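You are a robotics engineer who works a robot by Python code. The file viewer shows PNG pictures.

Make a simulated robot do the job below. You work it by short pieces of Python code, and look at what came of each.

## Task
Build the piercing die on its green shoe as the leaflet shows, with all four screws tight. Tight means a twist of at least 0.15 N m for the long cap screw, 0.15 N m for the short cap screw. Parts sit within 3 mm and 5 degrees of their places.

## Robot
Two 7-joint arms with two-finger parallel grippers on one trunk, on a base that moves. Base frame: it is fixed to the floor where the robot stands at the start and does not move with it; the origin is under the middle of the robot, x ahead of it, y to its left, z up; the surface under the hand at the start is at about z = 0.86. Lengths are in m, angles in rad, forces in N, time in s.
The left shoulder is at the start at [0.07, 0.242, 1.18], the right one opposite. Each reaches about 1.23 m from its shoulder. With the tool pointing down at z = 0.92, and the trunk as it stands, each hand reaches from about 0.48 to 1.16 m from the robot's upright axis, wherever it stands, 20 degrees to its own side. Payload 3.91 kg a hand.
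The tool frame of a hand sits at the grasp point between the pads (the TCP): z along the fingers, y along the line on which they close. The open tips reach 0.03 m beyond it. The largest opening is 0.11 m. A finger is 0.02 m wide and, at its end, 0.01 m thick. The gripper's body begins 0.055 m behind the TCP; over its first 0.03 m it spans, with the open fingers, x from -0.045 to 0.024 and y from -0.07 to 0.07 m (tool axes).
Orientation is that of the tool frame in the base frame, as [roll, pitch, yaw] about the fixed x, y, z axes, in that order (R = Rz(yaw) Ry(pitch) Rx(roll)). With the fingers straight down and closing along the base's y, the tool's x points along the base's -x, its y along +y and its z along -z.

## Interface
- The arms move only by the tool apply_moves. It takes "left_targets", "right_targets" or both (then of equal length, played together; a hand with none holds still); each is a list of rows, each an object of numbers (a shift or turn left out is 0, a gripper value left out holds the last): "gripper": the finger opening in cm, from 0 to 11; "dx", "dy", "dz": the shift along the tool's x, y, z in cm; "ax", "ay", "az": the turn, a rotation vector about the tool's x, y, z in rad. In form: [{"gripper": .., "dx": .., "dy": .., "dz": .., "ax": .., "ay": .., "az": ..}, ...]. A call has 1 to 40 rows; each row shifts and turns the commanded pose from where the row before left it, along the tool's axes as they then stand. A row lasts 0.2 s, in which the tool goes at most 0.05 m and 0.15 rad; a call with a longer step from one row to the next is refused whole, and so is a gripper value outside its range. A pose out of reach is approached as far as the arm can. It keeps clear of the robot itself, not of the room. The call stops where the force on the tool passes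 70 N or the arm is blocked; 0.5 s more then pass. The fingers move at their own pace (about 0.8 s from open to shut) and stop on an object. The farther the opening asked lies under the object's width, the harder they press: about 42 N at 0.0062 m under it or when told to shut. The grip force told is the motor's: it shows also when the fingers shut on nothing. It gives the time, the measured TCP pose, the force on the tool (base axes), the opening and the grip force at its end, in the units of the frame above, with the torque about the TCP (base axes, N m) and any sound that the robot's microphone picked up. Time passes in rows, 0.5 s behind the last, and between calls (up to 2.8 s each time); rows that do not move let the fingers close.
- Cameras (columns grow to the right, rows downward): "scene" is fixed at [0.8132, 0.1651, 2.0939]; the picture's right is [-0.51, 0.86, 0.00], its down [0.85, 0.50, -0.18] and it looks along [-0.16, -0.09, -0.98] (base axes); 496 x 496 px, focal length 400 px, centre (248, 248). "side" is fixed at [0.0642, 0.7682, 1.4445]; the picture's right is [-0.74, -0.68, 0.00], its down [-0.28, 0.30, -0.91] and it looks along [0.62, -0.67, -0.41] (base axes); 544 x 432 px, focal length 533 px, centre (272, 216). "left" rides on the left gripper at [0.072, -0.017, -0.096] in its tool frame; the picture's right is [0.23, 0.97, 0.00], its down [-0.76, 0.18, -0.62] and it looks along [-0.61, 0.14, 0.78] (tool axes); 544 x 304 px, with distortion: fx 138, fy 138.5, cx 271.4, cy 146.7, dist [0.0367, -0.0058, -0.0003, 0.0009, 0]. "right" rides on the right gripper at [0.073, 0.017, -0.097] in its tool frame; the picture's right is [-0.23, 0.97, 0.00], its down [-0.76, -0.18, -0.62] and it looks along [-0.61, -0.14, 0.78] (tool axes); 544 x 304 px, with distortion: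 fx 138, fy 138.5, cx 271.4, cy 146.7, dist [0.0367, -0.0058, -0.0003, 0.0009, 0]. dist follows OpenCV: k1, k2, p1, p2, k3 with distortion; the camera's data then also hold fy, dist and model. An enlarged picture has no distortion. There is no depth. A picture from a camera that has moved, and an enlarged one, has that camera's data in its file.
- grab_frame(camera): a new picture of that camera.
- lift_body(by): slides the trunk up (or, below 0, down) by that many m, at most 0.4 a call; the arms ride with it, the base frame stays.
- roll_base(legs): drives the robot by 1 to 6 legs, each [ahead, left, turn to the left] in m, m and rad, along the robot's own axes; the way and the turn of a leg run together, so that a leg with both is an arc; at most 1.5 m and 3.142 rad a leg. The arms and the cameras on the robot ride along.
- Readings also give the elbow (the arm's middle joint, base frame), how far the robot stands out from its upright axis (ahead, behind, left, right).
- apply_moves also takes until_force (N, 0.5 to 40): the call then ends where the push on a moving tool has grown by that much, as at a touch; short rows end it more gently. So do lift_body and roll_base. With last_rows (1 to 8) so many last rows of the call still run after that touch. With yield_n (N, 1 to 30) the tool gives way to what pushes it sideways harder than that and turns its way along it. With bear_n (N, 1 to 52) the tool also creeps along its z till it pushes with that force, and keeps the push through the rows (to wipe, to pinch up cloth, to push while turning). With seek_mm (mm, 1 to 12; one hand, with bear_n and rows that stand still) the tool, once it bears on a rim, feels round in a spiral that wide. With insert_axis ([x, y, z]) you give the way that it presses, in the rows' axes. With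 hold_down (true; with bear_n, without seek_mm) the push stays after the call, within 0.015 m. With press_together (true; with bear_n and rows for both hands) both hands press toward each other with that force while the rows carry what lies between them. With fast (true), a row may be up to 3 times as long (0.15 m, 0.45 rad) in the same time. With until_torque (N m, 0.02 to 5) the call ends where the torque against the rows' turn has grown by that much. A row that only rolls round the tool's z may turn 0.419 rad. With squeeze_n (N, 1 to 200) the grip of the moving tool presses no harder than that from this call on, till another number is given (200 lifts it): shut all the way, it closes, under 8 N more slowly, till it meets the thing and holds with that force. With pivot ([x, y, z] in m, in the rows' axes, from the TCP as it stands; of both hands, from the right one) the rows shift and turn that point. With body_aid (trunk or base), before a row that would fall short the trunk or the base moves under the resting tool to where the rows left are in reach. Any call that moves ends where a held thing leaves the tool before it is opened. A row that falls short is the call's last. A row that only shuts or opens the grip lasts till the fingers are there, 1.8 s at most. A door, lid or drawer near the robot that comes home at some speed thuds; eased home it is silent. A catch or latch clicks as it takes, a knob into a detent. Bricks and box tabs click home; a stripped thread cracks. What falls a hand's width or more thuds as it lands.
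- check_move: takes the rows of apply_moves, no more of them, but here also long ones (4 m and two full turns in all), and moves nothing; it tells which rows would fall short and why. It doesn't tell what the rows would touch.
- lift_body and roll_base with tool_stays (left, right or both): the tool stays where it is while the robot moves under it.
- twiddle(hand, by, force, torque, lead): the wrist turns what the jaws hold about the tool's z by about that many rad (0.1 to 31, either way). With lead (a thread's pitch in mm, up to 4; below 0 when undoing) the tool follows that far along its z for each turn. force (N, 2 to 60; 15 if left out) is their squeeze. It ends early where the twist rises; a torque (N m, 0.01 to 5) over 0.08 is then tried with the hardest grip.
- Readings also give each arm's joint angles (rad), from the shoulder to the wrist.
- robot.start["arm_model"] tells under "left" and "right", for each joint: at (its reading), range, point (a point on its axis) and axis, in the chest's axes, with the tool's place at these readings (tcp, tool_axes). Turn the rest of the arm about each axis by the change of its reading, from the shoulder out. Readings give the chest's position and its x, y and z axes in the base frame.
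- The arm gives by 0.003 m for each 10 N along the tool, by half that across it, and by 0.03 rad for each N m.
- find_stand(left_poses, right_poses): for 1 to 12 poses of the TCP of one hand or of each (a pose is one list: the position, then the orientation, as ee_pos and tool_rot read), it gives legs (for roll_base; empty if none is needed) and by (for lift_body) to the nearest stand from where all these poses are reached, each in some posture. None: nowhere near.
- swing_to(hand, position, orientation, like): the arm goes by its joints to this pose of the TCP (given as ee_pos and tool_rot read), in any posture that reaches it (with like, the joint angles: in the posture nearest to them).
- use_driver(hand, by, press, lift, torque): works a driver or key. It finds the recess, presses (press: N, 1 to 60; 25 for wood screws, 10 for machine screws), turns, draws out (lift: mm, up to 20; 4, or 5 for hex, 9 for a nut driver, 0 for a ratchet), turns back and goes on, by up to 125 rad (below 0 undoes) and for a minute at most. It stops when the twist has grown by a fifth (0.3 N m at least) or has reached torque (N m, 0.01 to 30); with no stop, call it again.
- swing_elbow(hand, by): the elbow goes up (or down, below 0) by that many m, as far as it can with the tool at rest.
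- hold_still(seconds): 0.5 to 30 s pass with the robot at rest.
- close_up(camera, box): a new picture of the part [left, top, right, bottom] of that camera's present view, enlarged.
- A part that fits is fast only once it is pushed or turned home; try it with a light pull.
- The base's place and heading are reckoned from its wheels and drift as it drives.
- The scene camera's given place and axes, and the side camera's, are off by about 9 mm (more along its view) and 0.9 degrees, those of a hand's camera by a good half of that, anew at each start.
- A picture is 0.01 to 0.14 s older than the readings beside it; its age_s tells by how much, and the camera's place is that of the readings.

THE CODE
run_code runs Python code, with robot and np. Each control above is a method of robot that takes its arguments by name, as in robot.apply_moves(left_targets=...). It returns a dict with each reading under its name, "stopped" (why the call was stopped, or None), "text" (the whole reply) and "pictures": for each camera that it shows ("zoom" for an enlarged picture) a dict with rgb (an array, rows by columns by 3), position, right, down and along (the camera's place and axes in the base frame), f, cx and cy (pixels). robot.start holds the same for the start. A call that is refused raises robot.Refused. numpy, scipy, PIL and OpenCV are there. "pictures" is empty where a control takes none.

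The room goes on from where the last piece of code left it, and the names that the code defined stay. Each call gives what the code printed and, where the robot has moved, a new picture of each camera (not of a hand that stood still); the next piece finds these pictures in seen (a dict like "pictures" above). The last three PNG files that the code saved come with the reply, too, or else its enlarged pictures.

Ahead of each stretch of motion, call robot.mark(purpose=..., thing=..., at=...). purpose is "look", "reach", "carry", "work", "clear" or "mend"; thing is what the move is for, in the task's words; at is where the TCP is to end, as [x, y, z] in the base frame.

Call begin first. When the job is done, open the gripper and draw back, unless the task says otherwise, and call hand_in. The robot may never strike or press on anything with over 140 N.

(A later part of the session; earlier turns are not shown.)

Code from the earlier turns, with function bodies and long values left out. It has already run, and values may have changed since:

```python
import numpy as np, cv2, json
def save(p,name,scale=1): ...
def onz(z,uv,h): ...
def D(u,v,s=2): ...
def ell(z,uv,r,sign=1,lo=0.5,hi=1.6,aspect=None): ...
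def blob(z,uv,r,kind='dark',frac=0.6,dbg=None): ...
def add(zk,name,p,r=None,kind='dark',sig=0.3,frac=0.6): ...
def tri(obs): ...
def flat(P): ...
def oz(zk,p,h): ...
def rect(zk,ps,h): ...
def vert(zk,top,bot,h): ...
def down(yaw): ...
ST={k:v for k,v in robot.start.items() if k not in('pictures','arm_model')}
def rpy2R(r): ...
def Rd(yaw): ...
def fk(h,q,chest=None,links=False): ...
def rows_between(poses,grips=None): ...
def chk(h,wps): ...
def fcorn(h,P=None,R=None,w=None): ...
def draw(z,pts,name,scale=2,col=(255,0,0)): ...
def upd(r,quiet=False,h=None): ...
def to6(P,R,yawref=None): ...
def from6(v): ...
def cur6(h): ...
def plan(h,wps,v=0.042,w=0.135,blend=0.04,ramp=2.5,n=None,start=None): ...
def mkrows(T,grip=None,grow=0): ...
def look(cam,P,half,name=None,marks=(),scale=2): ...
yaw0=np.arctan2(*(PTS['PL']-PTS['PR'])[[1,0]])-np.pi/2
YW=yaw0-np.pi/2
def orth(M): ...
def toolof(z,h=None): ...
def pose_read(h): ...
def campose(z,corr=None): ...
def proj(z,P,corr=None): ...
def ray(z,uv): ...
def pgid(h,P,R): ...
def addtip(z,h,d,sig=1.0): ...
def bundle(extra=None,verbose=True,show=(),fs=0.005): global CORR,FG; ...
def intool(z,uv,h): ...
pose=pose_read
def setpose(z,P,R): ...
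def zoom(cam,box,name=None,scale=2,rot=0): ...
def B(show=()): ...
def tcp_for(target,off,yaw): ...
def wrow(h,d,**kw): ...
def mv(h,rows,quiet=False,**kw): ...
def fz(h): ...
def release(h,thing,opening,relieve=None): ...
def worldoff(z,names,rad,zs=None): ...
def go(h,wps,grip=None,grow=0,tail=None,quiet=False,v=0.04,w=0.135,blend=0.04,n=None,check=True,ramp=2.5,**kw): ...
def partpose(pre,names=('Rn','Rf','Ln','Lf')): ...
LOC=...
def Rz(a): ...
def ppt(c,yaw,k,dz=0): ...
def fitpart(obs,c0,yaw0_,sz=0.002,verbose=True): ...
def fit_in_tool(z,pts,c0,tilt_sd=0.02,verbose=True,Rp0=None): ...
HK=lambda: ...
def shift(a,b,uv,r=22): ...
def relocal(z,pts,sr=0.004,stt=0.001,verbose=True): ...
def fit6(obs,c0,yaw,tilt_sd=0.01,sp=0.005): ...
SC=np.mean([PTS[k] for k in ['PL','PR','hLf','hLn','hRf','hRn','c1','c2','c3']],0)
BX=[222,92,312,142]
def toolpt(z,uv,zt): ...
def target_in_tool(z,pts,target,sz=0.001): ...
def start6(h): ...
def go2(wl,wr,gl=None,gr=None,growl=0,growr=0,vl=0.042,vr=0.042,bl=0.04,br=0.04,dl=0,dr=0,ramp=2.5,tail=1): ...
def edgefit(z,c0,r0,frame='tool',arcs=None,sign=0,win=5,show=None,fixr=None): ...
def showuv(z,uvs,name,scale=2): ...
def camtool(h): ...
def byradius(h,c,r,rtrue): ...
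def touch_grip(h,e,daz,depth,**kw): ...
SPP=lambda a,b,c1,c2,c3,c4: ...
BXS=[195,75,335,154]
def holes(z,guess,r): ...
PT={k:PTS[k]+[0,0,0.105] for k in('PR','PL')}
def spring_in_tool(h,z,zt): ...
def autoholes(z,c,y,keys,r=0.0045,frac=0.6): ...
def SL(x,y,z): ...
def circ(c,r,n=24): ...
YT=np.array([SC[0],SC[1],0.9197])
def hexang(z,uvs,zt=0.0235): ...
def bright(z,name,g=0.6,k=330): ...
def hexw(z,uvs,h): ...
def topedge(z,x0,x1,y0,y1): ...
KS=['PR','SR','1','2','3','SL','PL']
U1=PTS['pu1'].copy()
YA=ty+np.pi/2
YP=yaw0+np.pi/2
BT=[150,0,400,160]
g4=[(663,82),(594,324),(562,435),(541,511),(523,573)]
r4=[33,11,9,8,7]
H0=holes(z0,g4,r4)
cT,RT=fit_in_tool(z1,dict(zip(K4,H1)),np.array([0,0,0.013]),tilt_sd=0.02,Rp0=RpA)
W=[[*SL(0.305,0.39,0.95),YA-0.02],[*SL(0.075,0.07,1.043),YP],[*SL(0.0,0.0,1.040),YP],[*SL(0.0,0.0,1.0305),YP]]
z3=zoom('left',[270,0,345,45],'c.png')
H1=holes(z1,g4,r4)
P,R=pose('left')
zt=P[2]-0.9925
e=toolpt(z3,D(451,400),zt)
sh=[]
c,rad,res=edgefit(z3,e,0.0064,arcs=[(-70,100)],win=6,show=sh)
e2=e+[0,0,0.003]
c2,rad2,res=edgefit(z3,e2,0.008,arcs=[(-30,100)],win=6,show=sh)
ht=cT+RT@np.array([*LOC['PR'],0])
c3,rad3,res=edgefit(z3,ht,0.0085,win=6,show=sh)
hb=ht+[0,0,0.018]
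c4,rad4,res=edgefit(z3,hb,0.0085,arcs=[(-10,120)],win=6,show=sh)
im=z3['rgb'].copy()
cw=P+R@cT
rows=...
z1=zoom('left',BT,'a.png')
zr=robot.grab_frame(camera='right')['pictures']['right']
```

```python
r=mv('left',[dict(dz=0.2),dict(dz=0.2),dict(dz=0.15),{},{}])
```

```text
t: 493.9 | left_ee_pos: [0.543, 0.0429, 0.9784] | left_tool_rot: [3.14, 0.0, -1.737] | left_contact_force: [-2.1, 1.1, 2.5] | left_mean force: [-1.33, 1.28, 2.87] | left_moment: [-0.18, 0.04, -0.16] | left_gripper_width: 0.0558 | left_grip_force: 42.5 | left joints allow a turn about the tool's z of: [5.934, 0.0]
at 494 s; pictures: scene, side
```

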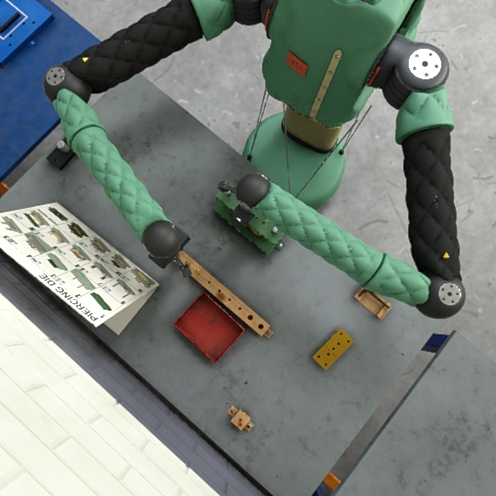

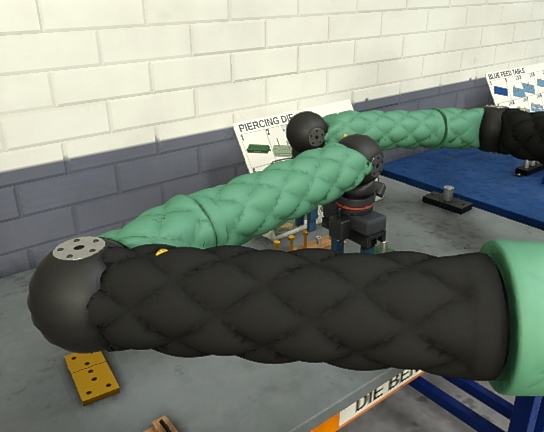

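```python
release('left','green top shoe',7.0,relieve=0.09)
s=cur6('left')
robot.mark(purpose='clear',thing='green top shoe',at=[0.577,0.315,1.19])
r=go('left',[[s[0],s[1],1.10,s[3]-0.1],[0.577,0.315,1.19,yaw0]],v=0.036,blend=[0.05],ramp=3,tail=[{}])
print(ST['left_elbow'],ST['left_joint angles'])
TT=np.array([SC[0],SC[1],0.9655])
zs=look('side',SC+[0,0,0.06],62,'b.png',marks=[ppt(TT,yaw0,k) for k in KS])
zl=look('left',TT,62,'c.png',marks=[ppt(TT,yaw0,k) for k in KS])
z1=zoom('right',BXS,'a.png')
```

```text
t: 499.3 | left_ee_pos: [0.5784, 0.3138, 1.1884] | left_tool_rot: [3.14, -0.005, 2.977] | left_contact_force: [0.2, 0.2, 0.5] | left_moment: [-0.03, 0.0, 0.0] | left_gripper_width: 0.0699 | left_grip_force: 0.1 | left joints allow a turn about the tool's z of: [3.84, -2.094]
  rows 17 err [ 1.4 -1.2 -1.6  4.2  1.6  5. ]
[0.3256, 0.7193, 1.2191] [1.672, 1.134, -1.234, 2.194, 1.861, -1.89, 0.946]
at 499 s; pictures: scene, left, side, b.png, c.png, a.png
```

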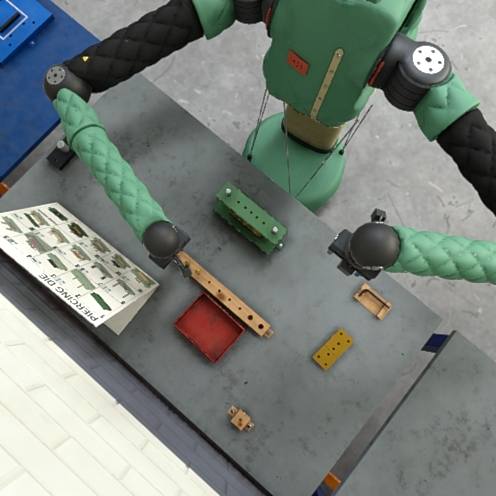

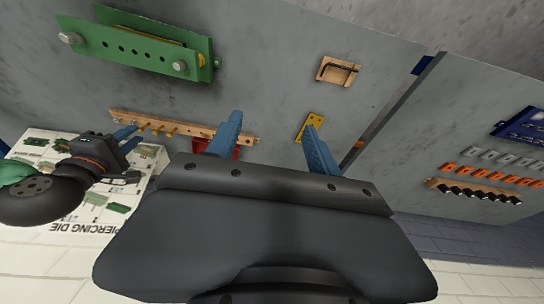

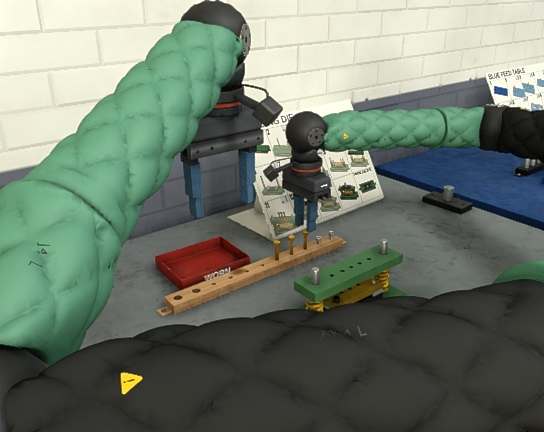

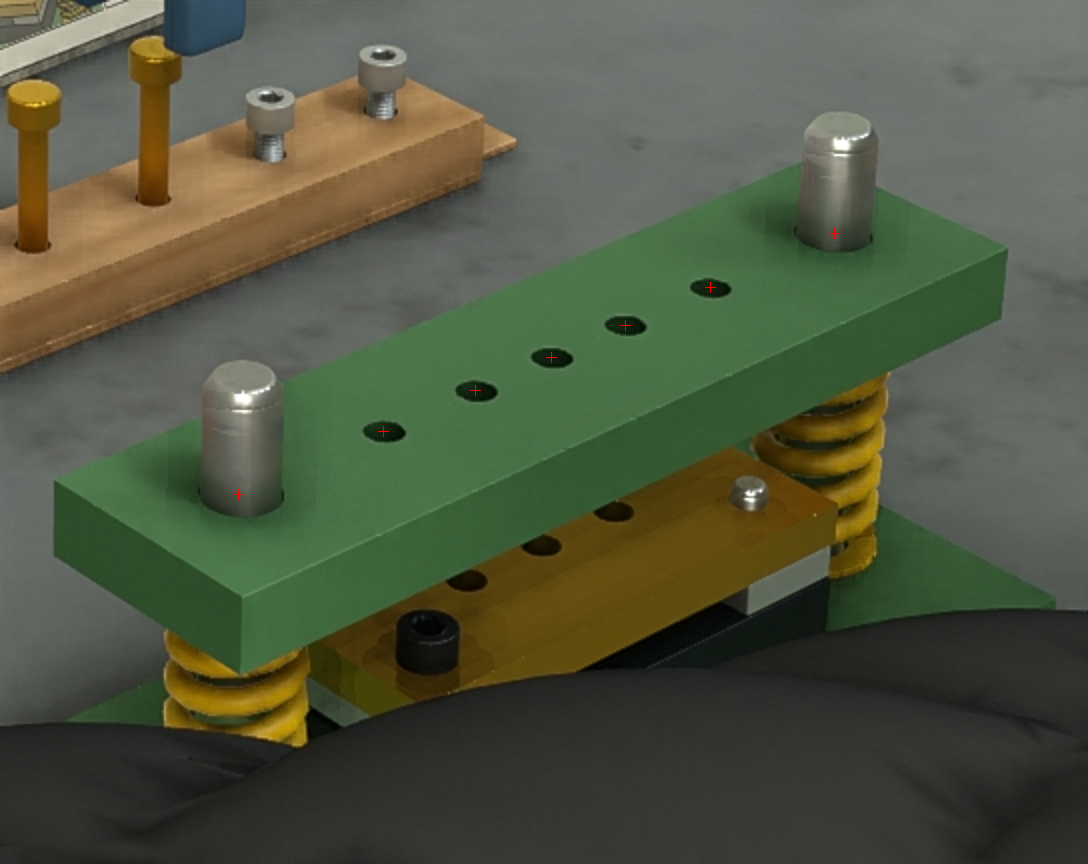

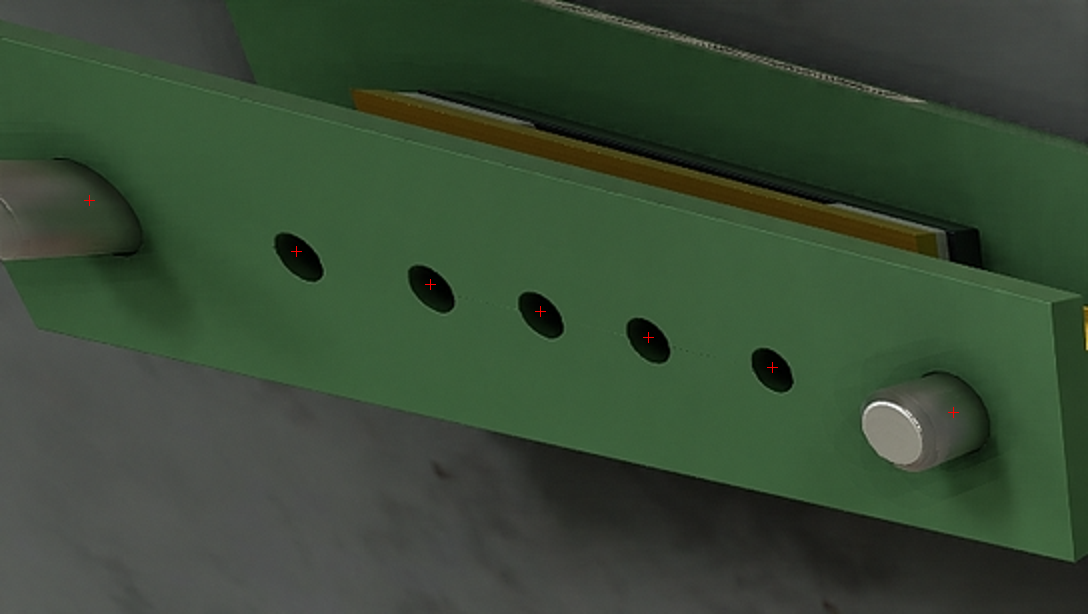

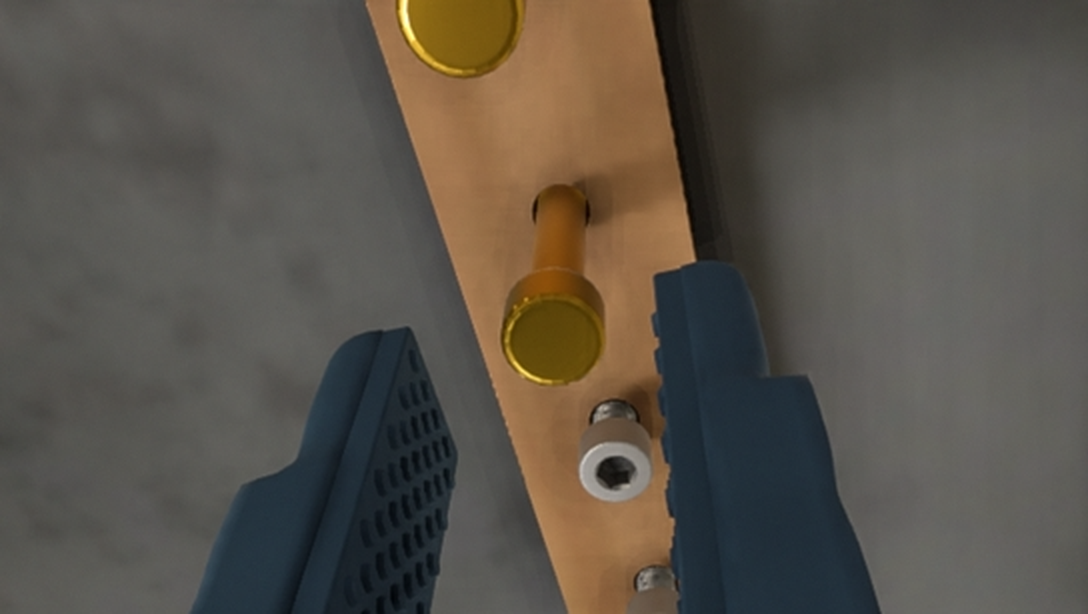

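```python
def grab_head(z,uv,top,rad,thing,overlap=0.0076):
    P,R=pose('right');zt=P[2]-top
    e=toolpt(z,D(*uv),zt);c,rr_,res=edgefit(z,e,rad,arcs=[(60,300)]);print('head',np.round(c*1000,2),round(rr_*1000,2),round(res,2))
    assert np.abs(c[:2]).max()<0.005
    ex,ey=(c[0]-0.0003)*100,(c[1]+0.0002)*100;dz=(zt-(0.0305-overlap))*100
    rows=[dict(dx=ex*0.65,dy=ey*0.65,dz=dz*0.29),dict(dx=ex*0.35,dy=ey*0.35,dz=dz*0.44),dict(dz=dz*0.27,gripper=2.1),dict(gripper=0)]
    W=P+R@c;robot.mark(purpose='reach',thing=thing,at=[float(W[0]),float(W[1]),float(P[2]-dz/100)])
    return mv('right',rows)
r=grab_head(z1,(553,339),0.923,0.007,'punch')
z1=zoom('right',BX,'a.png')
zs=look('side',U1,25,'b.png',marks=list(fcorn('right').values()))
```

```text
head [ 0.04  0.11 40.  ] 6.88 0.21
t: 500.7 | right_ee_pos: [0.7546, -0.0865, 0.9455] | right_tool_rot: [-3.141, 0.007, 1.402] | right_contact_force: [0.2, 0.6, 1.1] | right_moment: [0.03, 0.0, -0.02] | right_gripper_width: 0.0122 | right_grip_force: 41.7 | right joints allow a turn about the tool's z of: [3.316, -2.618]
at 501 s; pictures: scene, right, side, a.png, b.png
```

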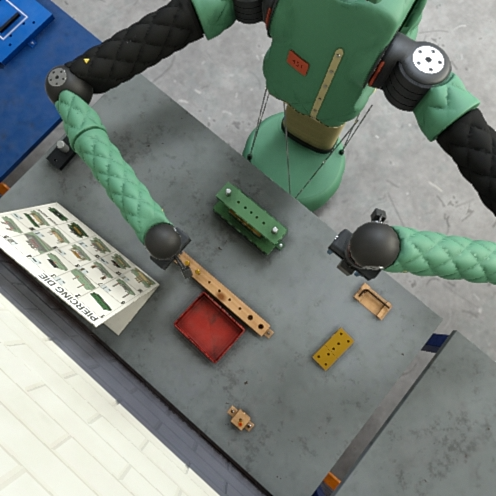

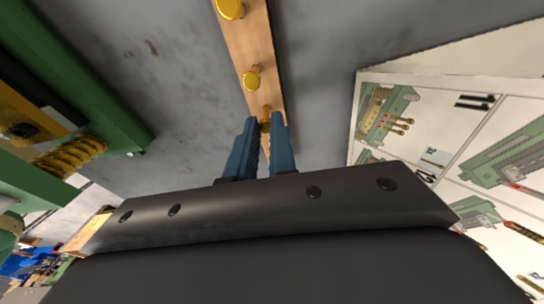

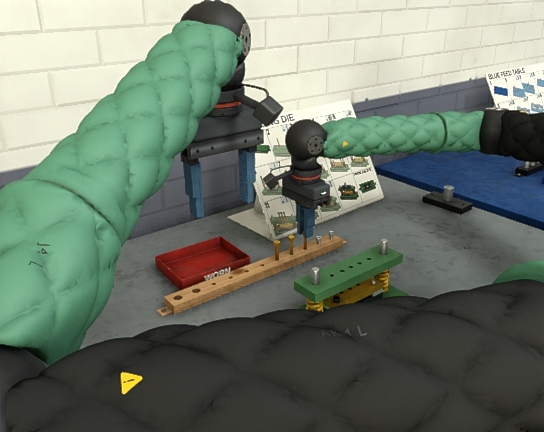

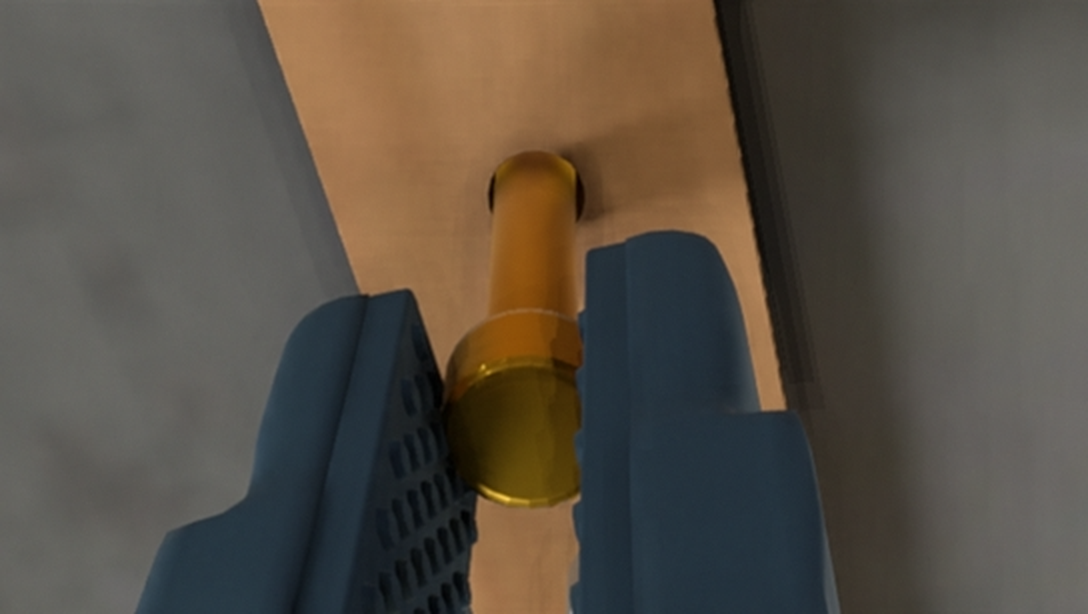

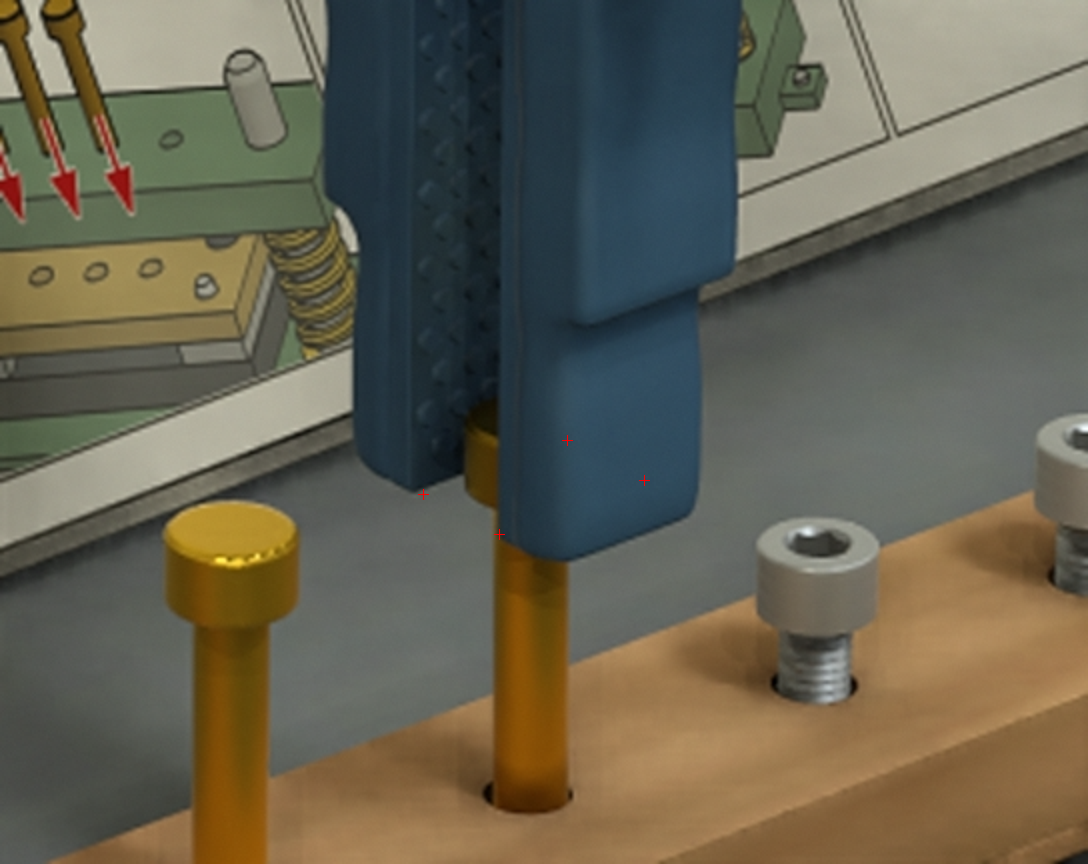

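```python
def carry_pin(Ht,zh,zfinal,thing,ztop):
    P,R=pose('right')
    robot.mark(purpose='carry',thing=thing,at=[float(Ht[0]),float(Ht[1]),zfinal])
    d=(P-Ht)[:2];d/=np.linalg.norm(d)
    r=go('right',[[P[0],P[1],P[2]+0.075,YW],[Ht[0]+0.03*d[0],Ht[1]+0.03*d[1],ztop,YW],[Ht[0],Ht[1],zh,YW]],v=0.032,blend=[0.05,0.03],ramp=3,tail=[{}])
    z1=zoom('right',BX,'a.png')
    zs=look('side',Ht+[0,0,0.012],25,'b.png',marks=[Ht])
    zl=look('left',Ht+[0,0,0.008],22,'c.png',marks=[Ht])
    return z1,zs,zl
H1w=ppt(TT,yaw0,'1')
z1,zs,zl=carry_pin(H1w,1.0545,0.996,'punch',1.075)
```

```text
t: 503.8 | right_ee_pos: [0.5391, 0.0232, 1.0543] | right_tool_rot: [-3.141, 0.003, 1.405] | right_contact_force: [0.4, -0.1, 0.0] | right_moment: [0.02, 0.01, 0.01] | right_gripper_width: 0.0122 | right_grip_force: 42.4 | right joints allow a turn about the tool's z of: [2.618, -3.142]
  rows 13 err [-1.   1.5 -0.2  3.  -0.6 -3. ]
at 504 s; pictures: scene, right, side, a.png, b.png, c.png
```

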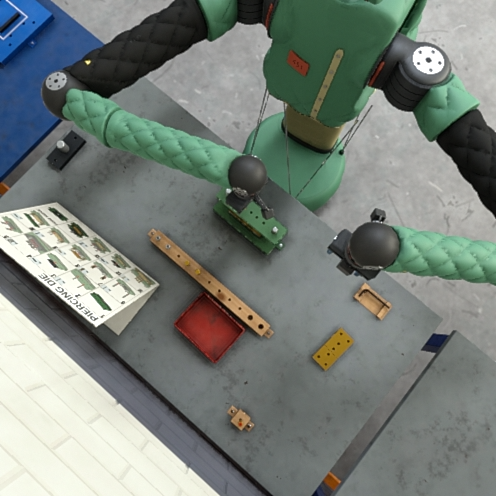

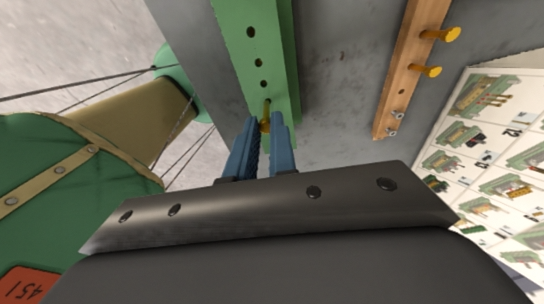

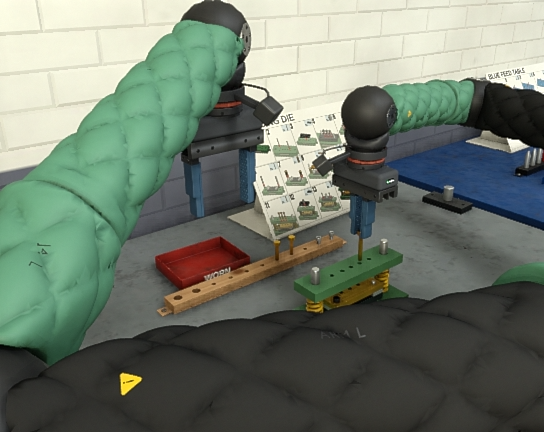

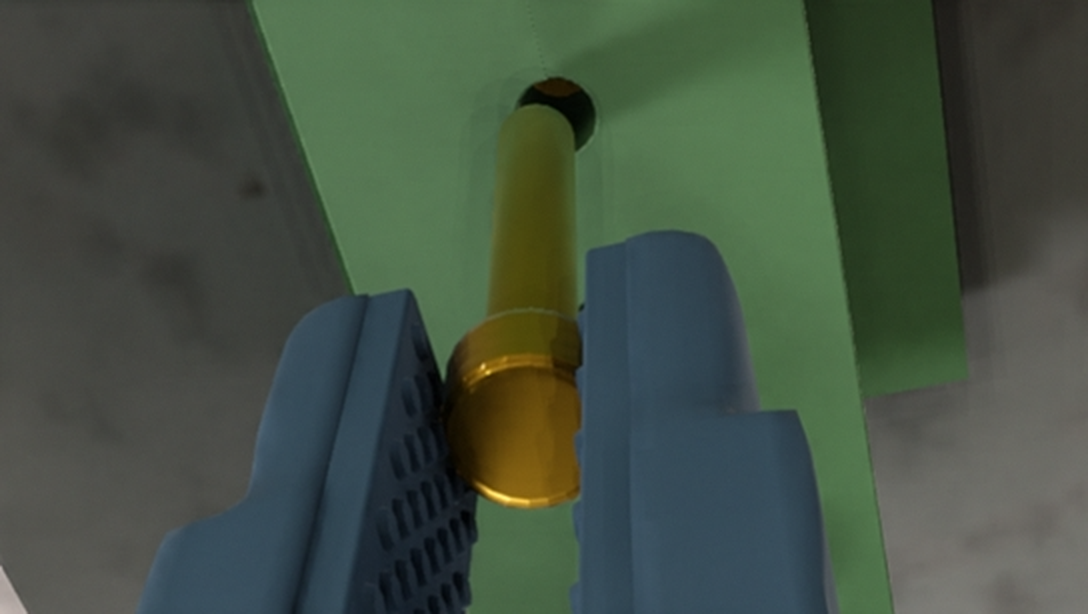

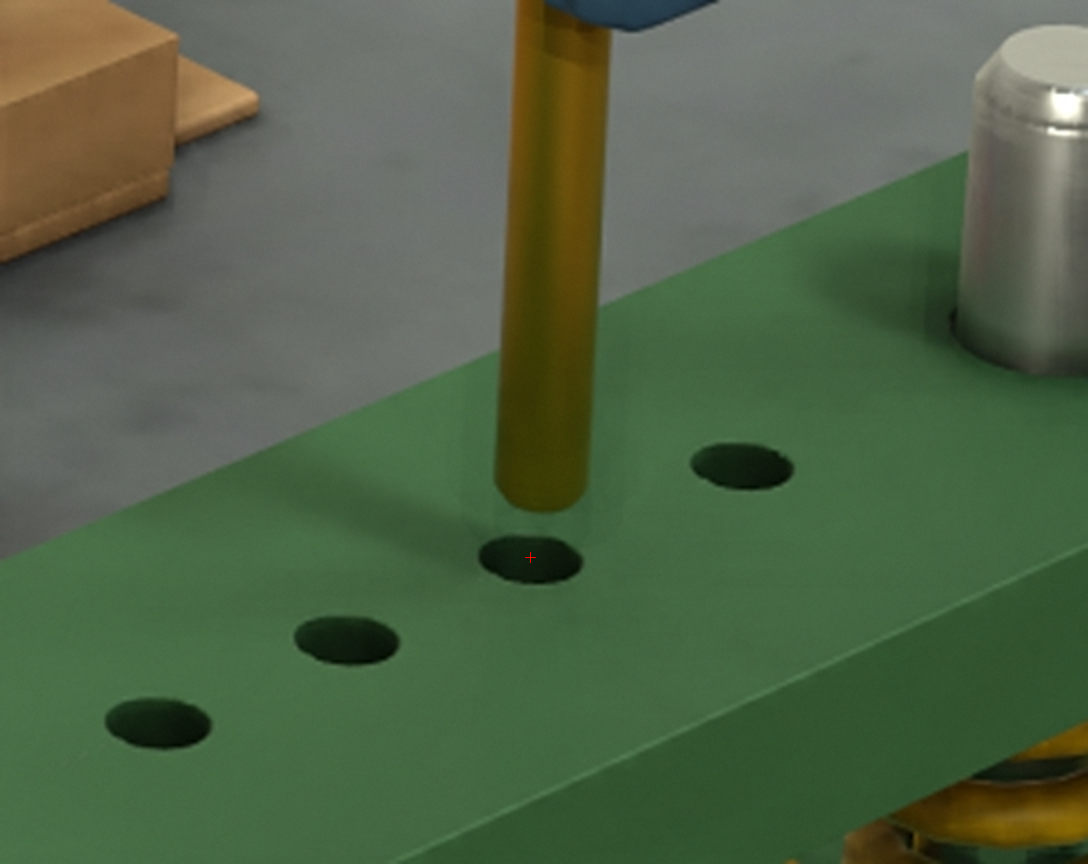

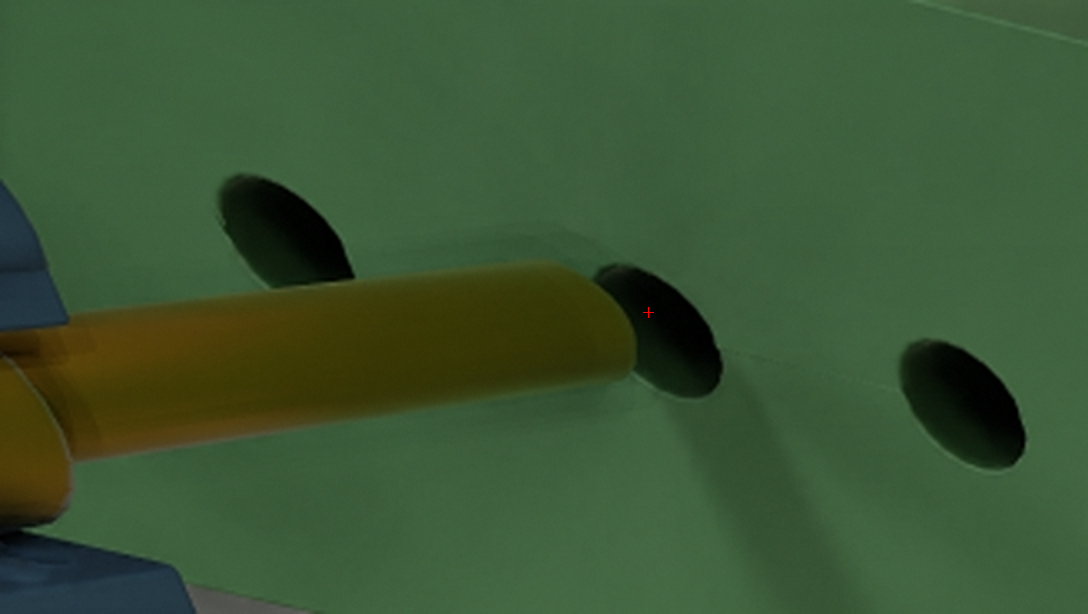

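```python
def offset(z1,zs,zl,ts,tl,hs,hl,th,hh,ztip,ztop):
    tip=tri([(zs,D(*ts)),(zl,D(*tl))]);hol=tri([(zs,D(*hs)),(zl,D(*hl))])
    P,R=pose('right');d1=R.T@(hol-tip)*1000
    h_=toolpt(z1,D(*hh),ztip+d1[2]/1000)*1000;t_=toolpt(z1,D(*th),ztip)*1000
    print('side+left',np.round(d1,2),'hand',np.round(h_-t_,2),'tip in tool',np.round(t_,2),np.round(R.T@(tip-P)*1000,2))
    return (d1[:2]+(h_-t_)[:2])/2,d1[2]
d,gap=offset(z1,zs,zl,(542,483),(576,321),(530,560),(657,331),(538,140),(556,114),0.081,0.9655)
assert np.abs(d).max()<3
rows=[dict(dx=d[0]/10,dy=d[1]/10,dz=0.2),dict(dz=0.25),dict(dz=0.3),dict(dz=0.4)]+[dict(dz=0.48)]*11
r=mv('right',rows,until_force=8)
zs=look('side',TT+[0,0,-0.015],45,'b.png')
z1=zoom('right',BX,'a.png')
```

```text
side+left [-0.88  1.54  8.31] hand [-0.81  1.54  8.31] tip in tool [-0.35 -1.13 81.  ] [-1.63  1.34 82.08]
t: 507.2 | right_ee_pos: [0.5408, 0.0213, 1.0013] | right_tool_rot: [-3.135, -0.004, 1.403] | right_contact_force: [-2.0, 3.0, 1.5] | right_moment: [0.05, 0.04, 0.0] | right_gripper_width: 0.0122 | right_grip_force: 42.0 | right joints allow a turn about the tool's z of: [2.618, -3.142] | stopped in row 15 (right hand): the force on the tool changed by as much as was asked; the commanded pose now lies on the row's line, as far along as the tool got
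at 507 s; pictures: scene, right, side, b.png, a.png
```

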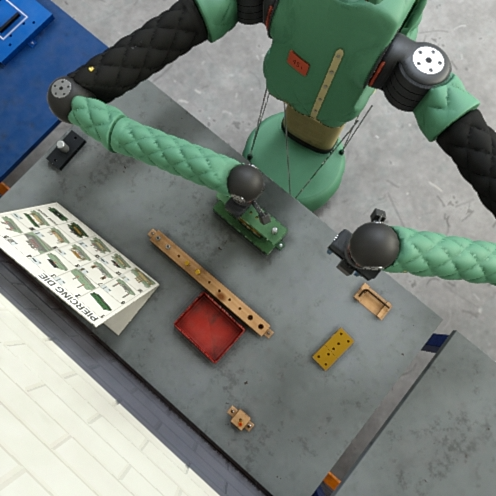

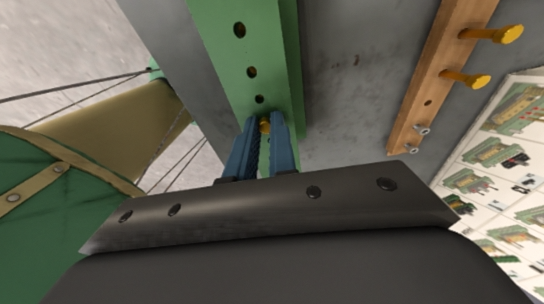

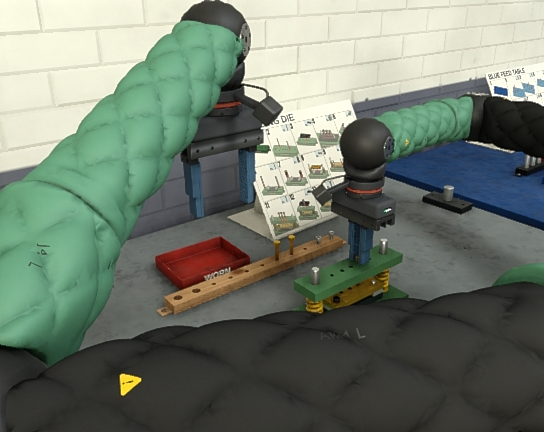

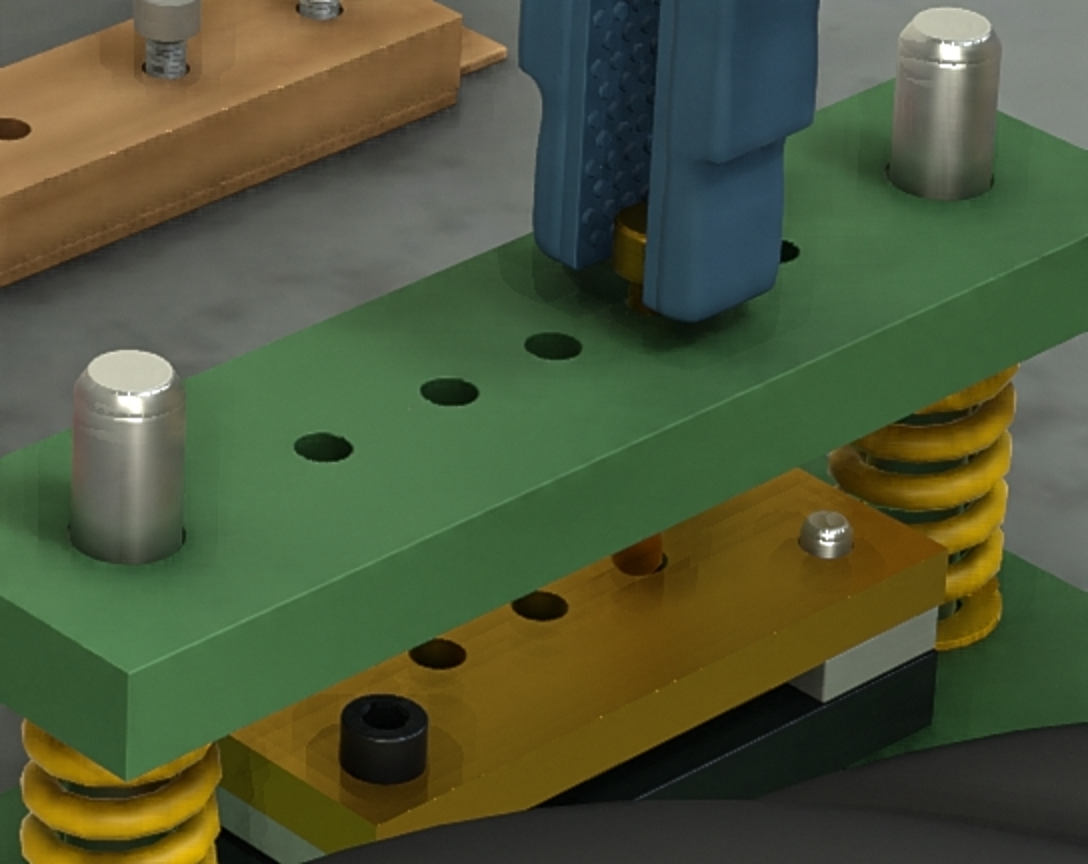

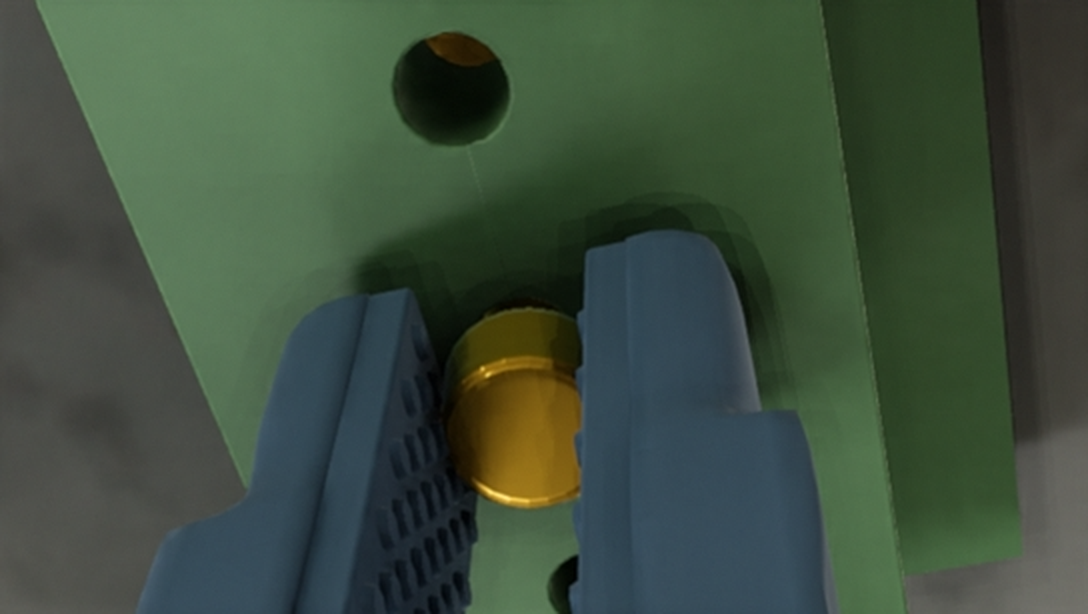

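```python
rows=[dict(dx=0.09,dy=-0.05,dz=0.0),dict(dz=0.15)]+[dict(dz=0.2)]*4
r=mv('right',rows,until_force=12)
zs=look('side',TT+[0,0,-0.015],45,'b.png')
```

```text
t: 508.7 | right_ee_pos: [0.5414, 0.0215, 1.001] | right_tool_rot: [-3.141, 0.007, 1.402] | right_contact_force: [-1.4, -1.2, 1.8] | right_moment: [-0.03, 0.04, 0.01] | right_gripper_width: 0.0122 | right_grip_force: 41.9 | right joints allow a turn about the tool's z of: [2.618, -3.142] | stopped in row 5 (right hand): the force on the tool changed by as much as was asked; the commanded pose now lies on the row's line, as far along as the tool got
at 509 s; pictures: scene, side, b.png
```

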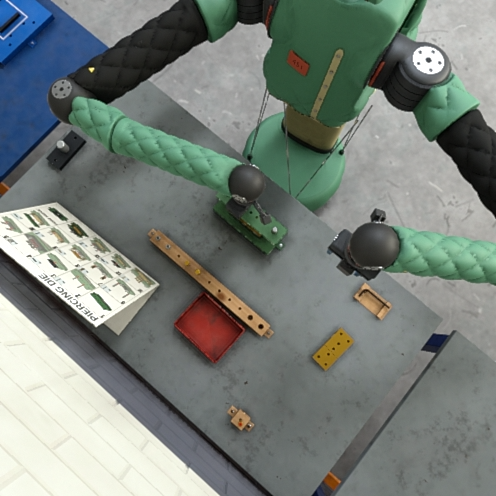

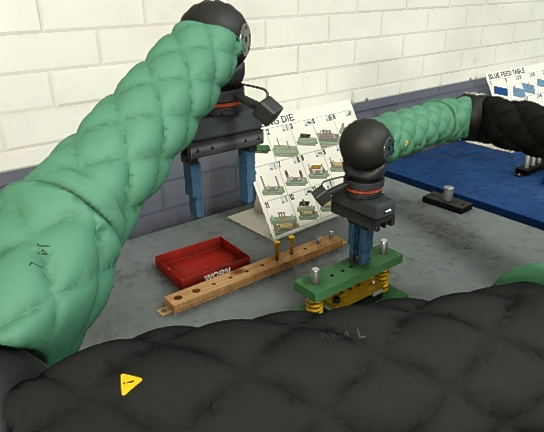

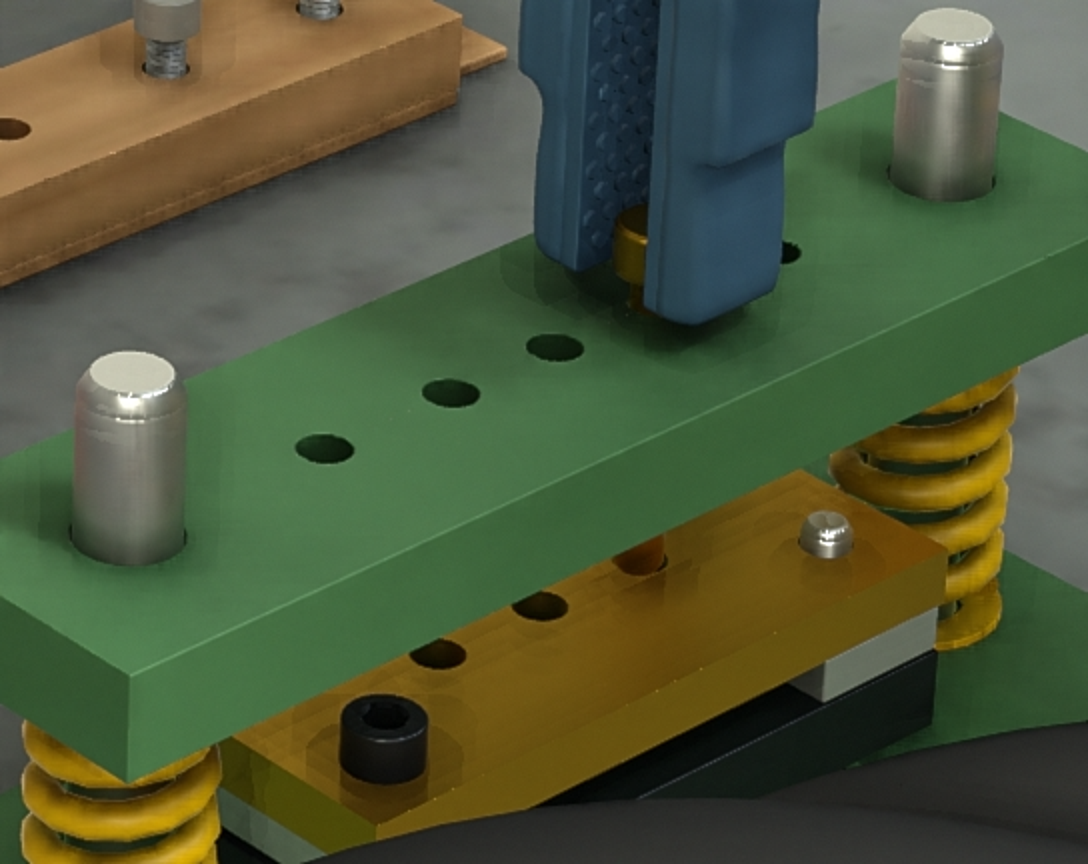

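```python
Y1=ppt(YT,yaw0,'1');Y1c=Y1+Rz(yaw0)@np.array([0.00045,-0.0005,0])
zt_=look('side',Y1,7);
im=dict(zt_);im['rgb']=np.clip((zt_['rgb'].astype(float)/255)**0.7*330,0,255).astype(np.uint8)
draw(im,circ(Y1c,0.0044,20),'a.png',2)
for (_,k,u) in autoholes(zs,TT,yaw0,['2','3','SL']): print('top shoe',k,np.round(Rz(yaw0).T@(onz(zs,u,0.9655)-ppt(TT,yaw0,k))*1000,2))
zl=look('left',TT,62,'c.png',marks=[ppt(TT,yaw0,k) for k in KS])
for (_,k,u) in autoholes(zl,TT,yaw0,['3','SL']): print('top shoe left cam',k,np.round(Rz(yaw0).T@(onz(zl,u,0.9655)-ppt(TT,yaw0,k))*1000,2))
```

```text
top shoe 2 [-0.09 -0.11  0.  ]
top shoe 3 [-0.16 -0.16  0.  ]
top shoe SL [-0.25 -0.21  0.  ]
top shoe left cam 3 [ 1.22 -0.97  0.  ]
top shoe left cam SL [ 1.05 -0.96  0.  ]
at 509 s; pictures: a.png, c.png
```

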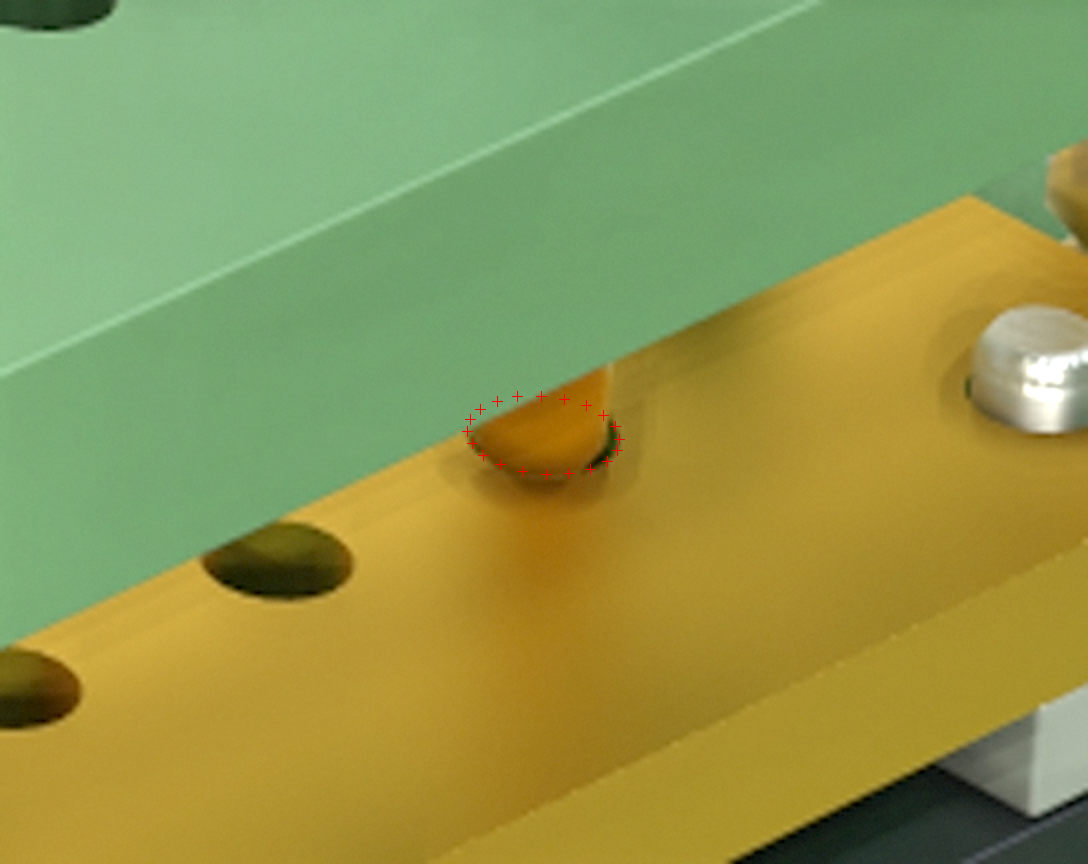

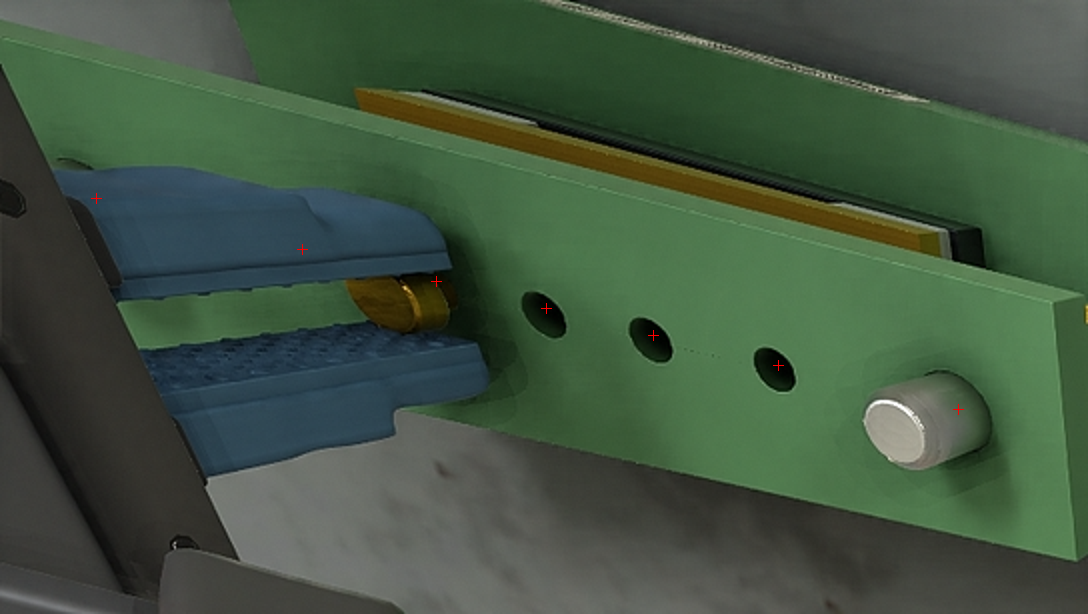

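```python
rows=[dict(dz=-0.15),dict(ax=-0.018,ay=-0.013),dict(ax=-0.018,ay=-0.014),dict(dz=0.15)]+[dict(dz=0.2)]*5
r=mv('right',rows,until_force=9,pivot=[0,0,0.0445])
zs=look('side',TT+[0,0,-0.015],45,'b.png')
zt_=look('side',Y1,7);bright(zt_,'a.png',0.7)
```

```text
t: 511.2 | right_ee_pos: [0.5398, 0.0239, 0.9969] | right_tool_rot: [3.101, 0.026, 1.401] | right_contact_force: [2.2, 0.2, 2.0] | right_moment: [0.01, -0.01, -0.01] | right_gripper_width: 0.0122 | right_grip_force: 42.2 | right joints allow a turn about the tool's z of: [2.618, -3.142] | stopped in row 9 (right hand): the force on the tool changed by as much as was asked; the commanded pose now lies on the row's line, as far along as the tool got
at 511 s; pictures: scene, right, side, b.png, a.png
```

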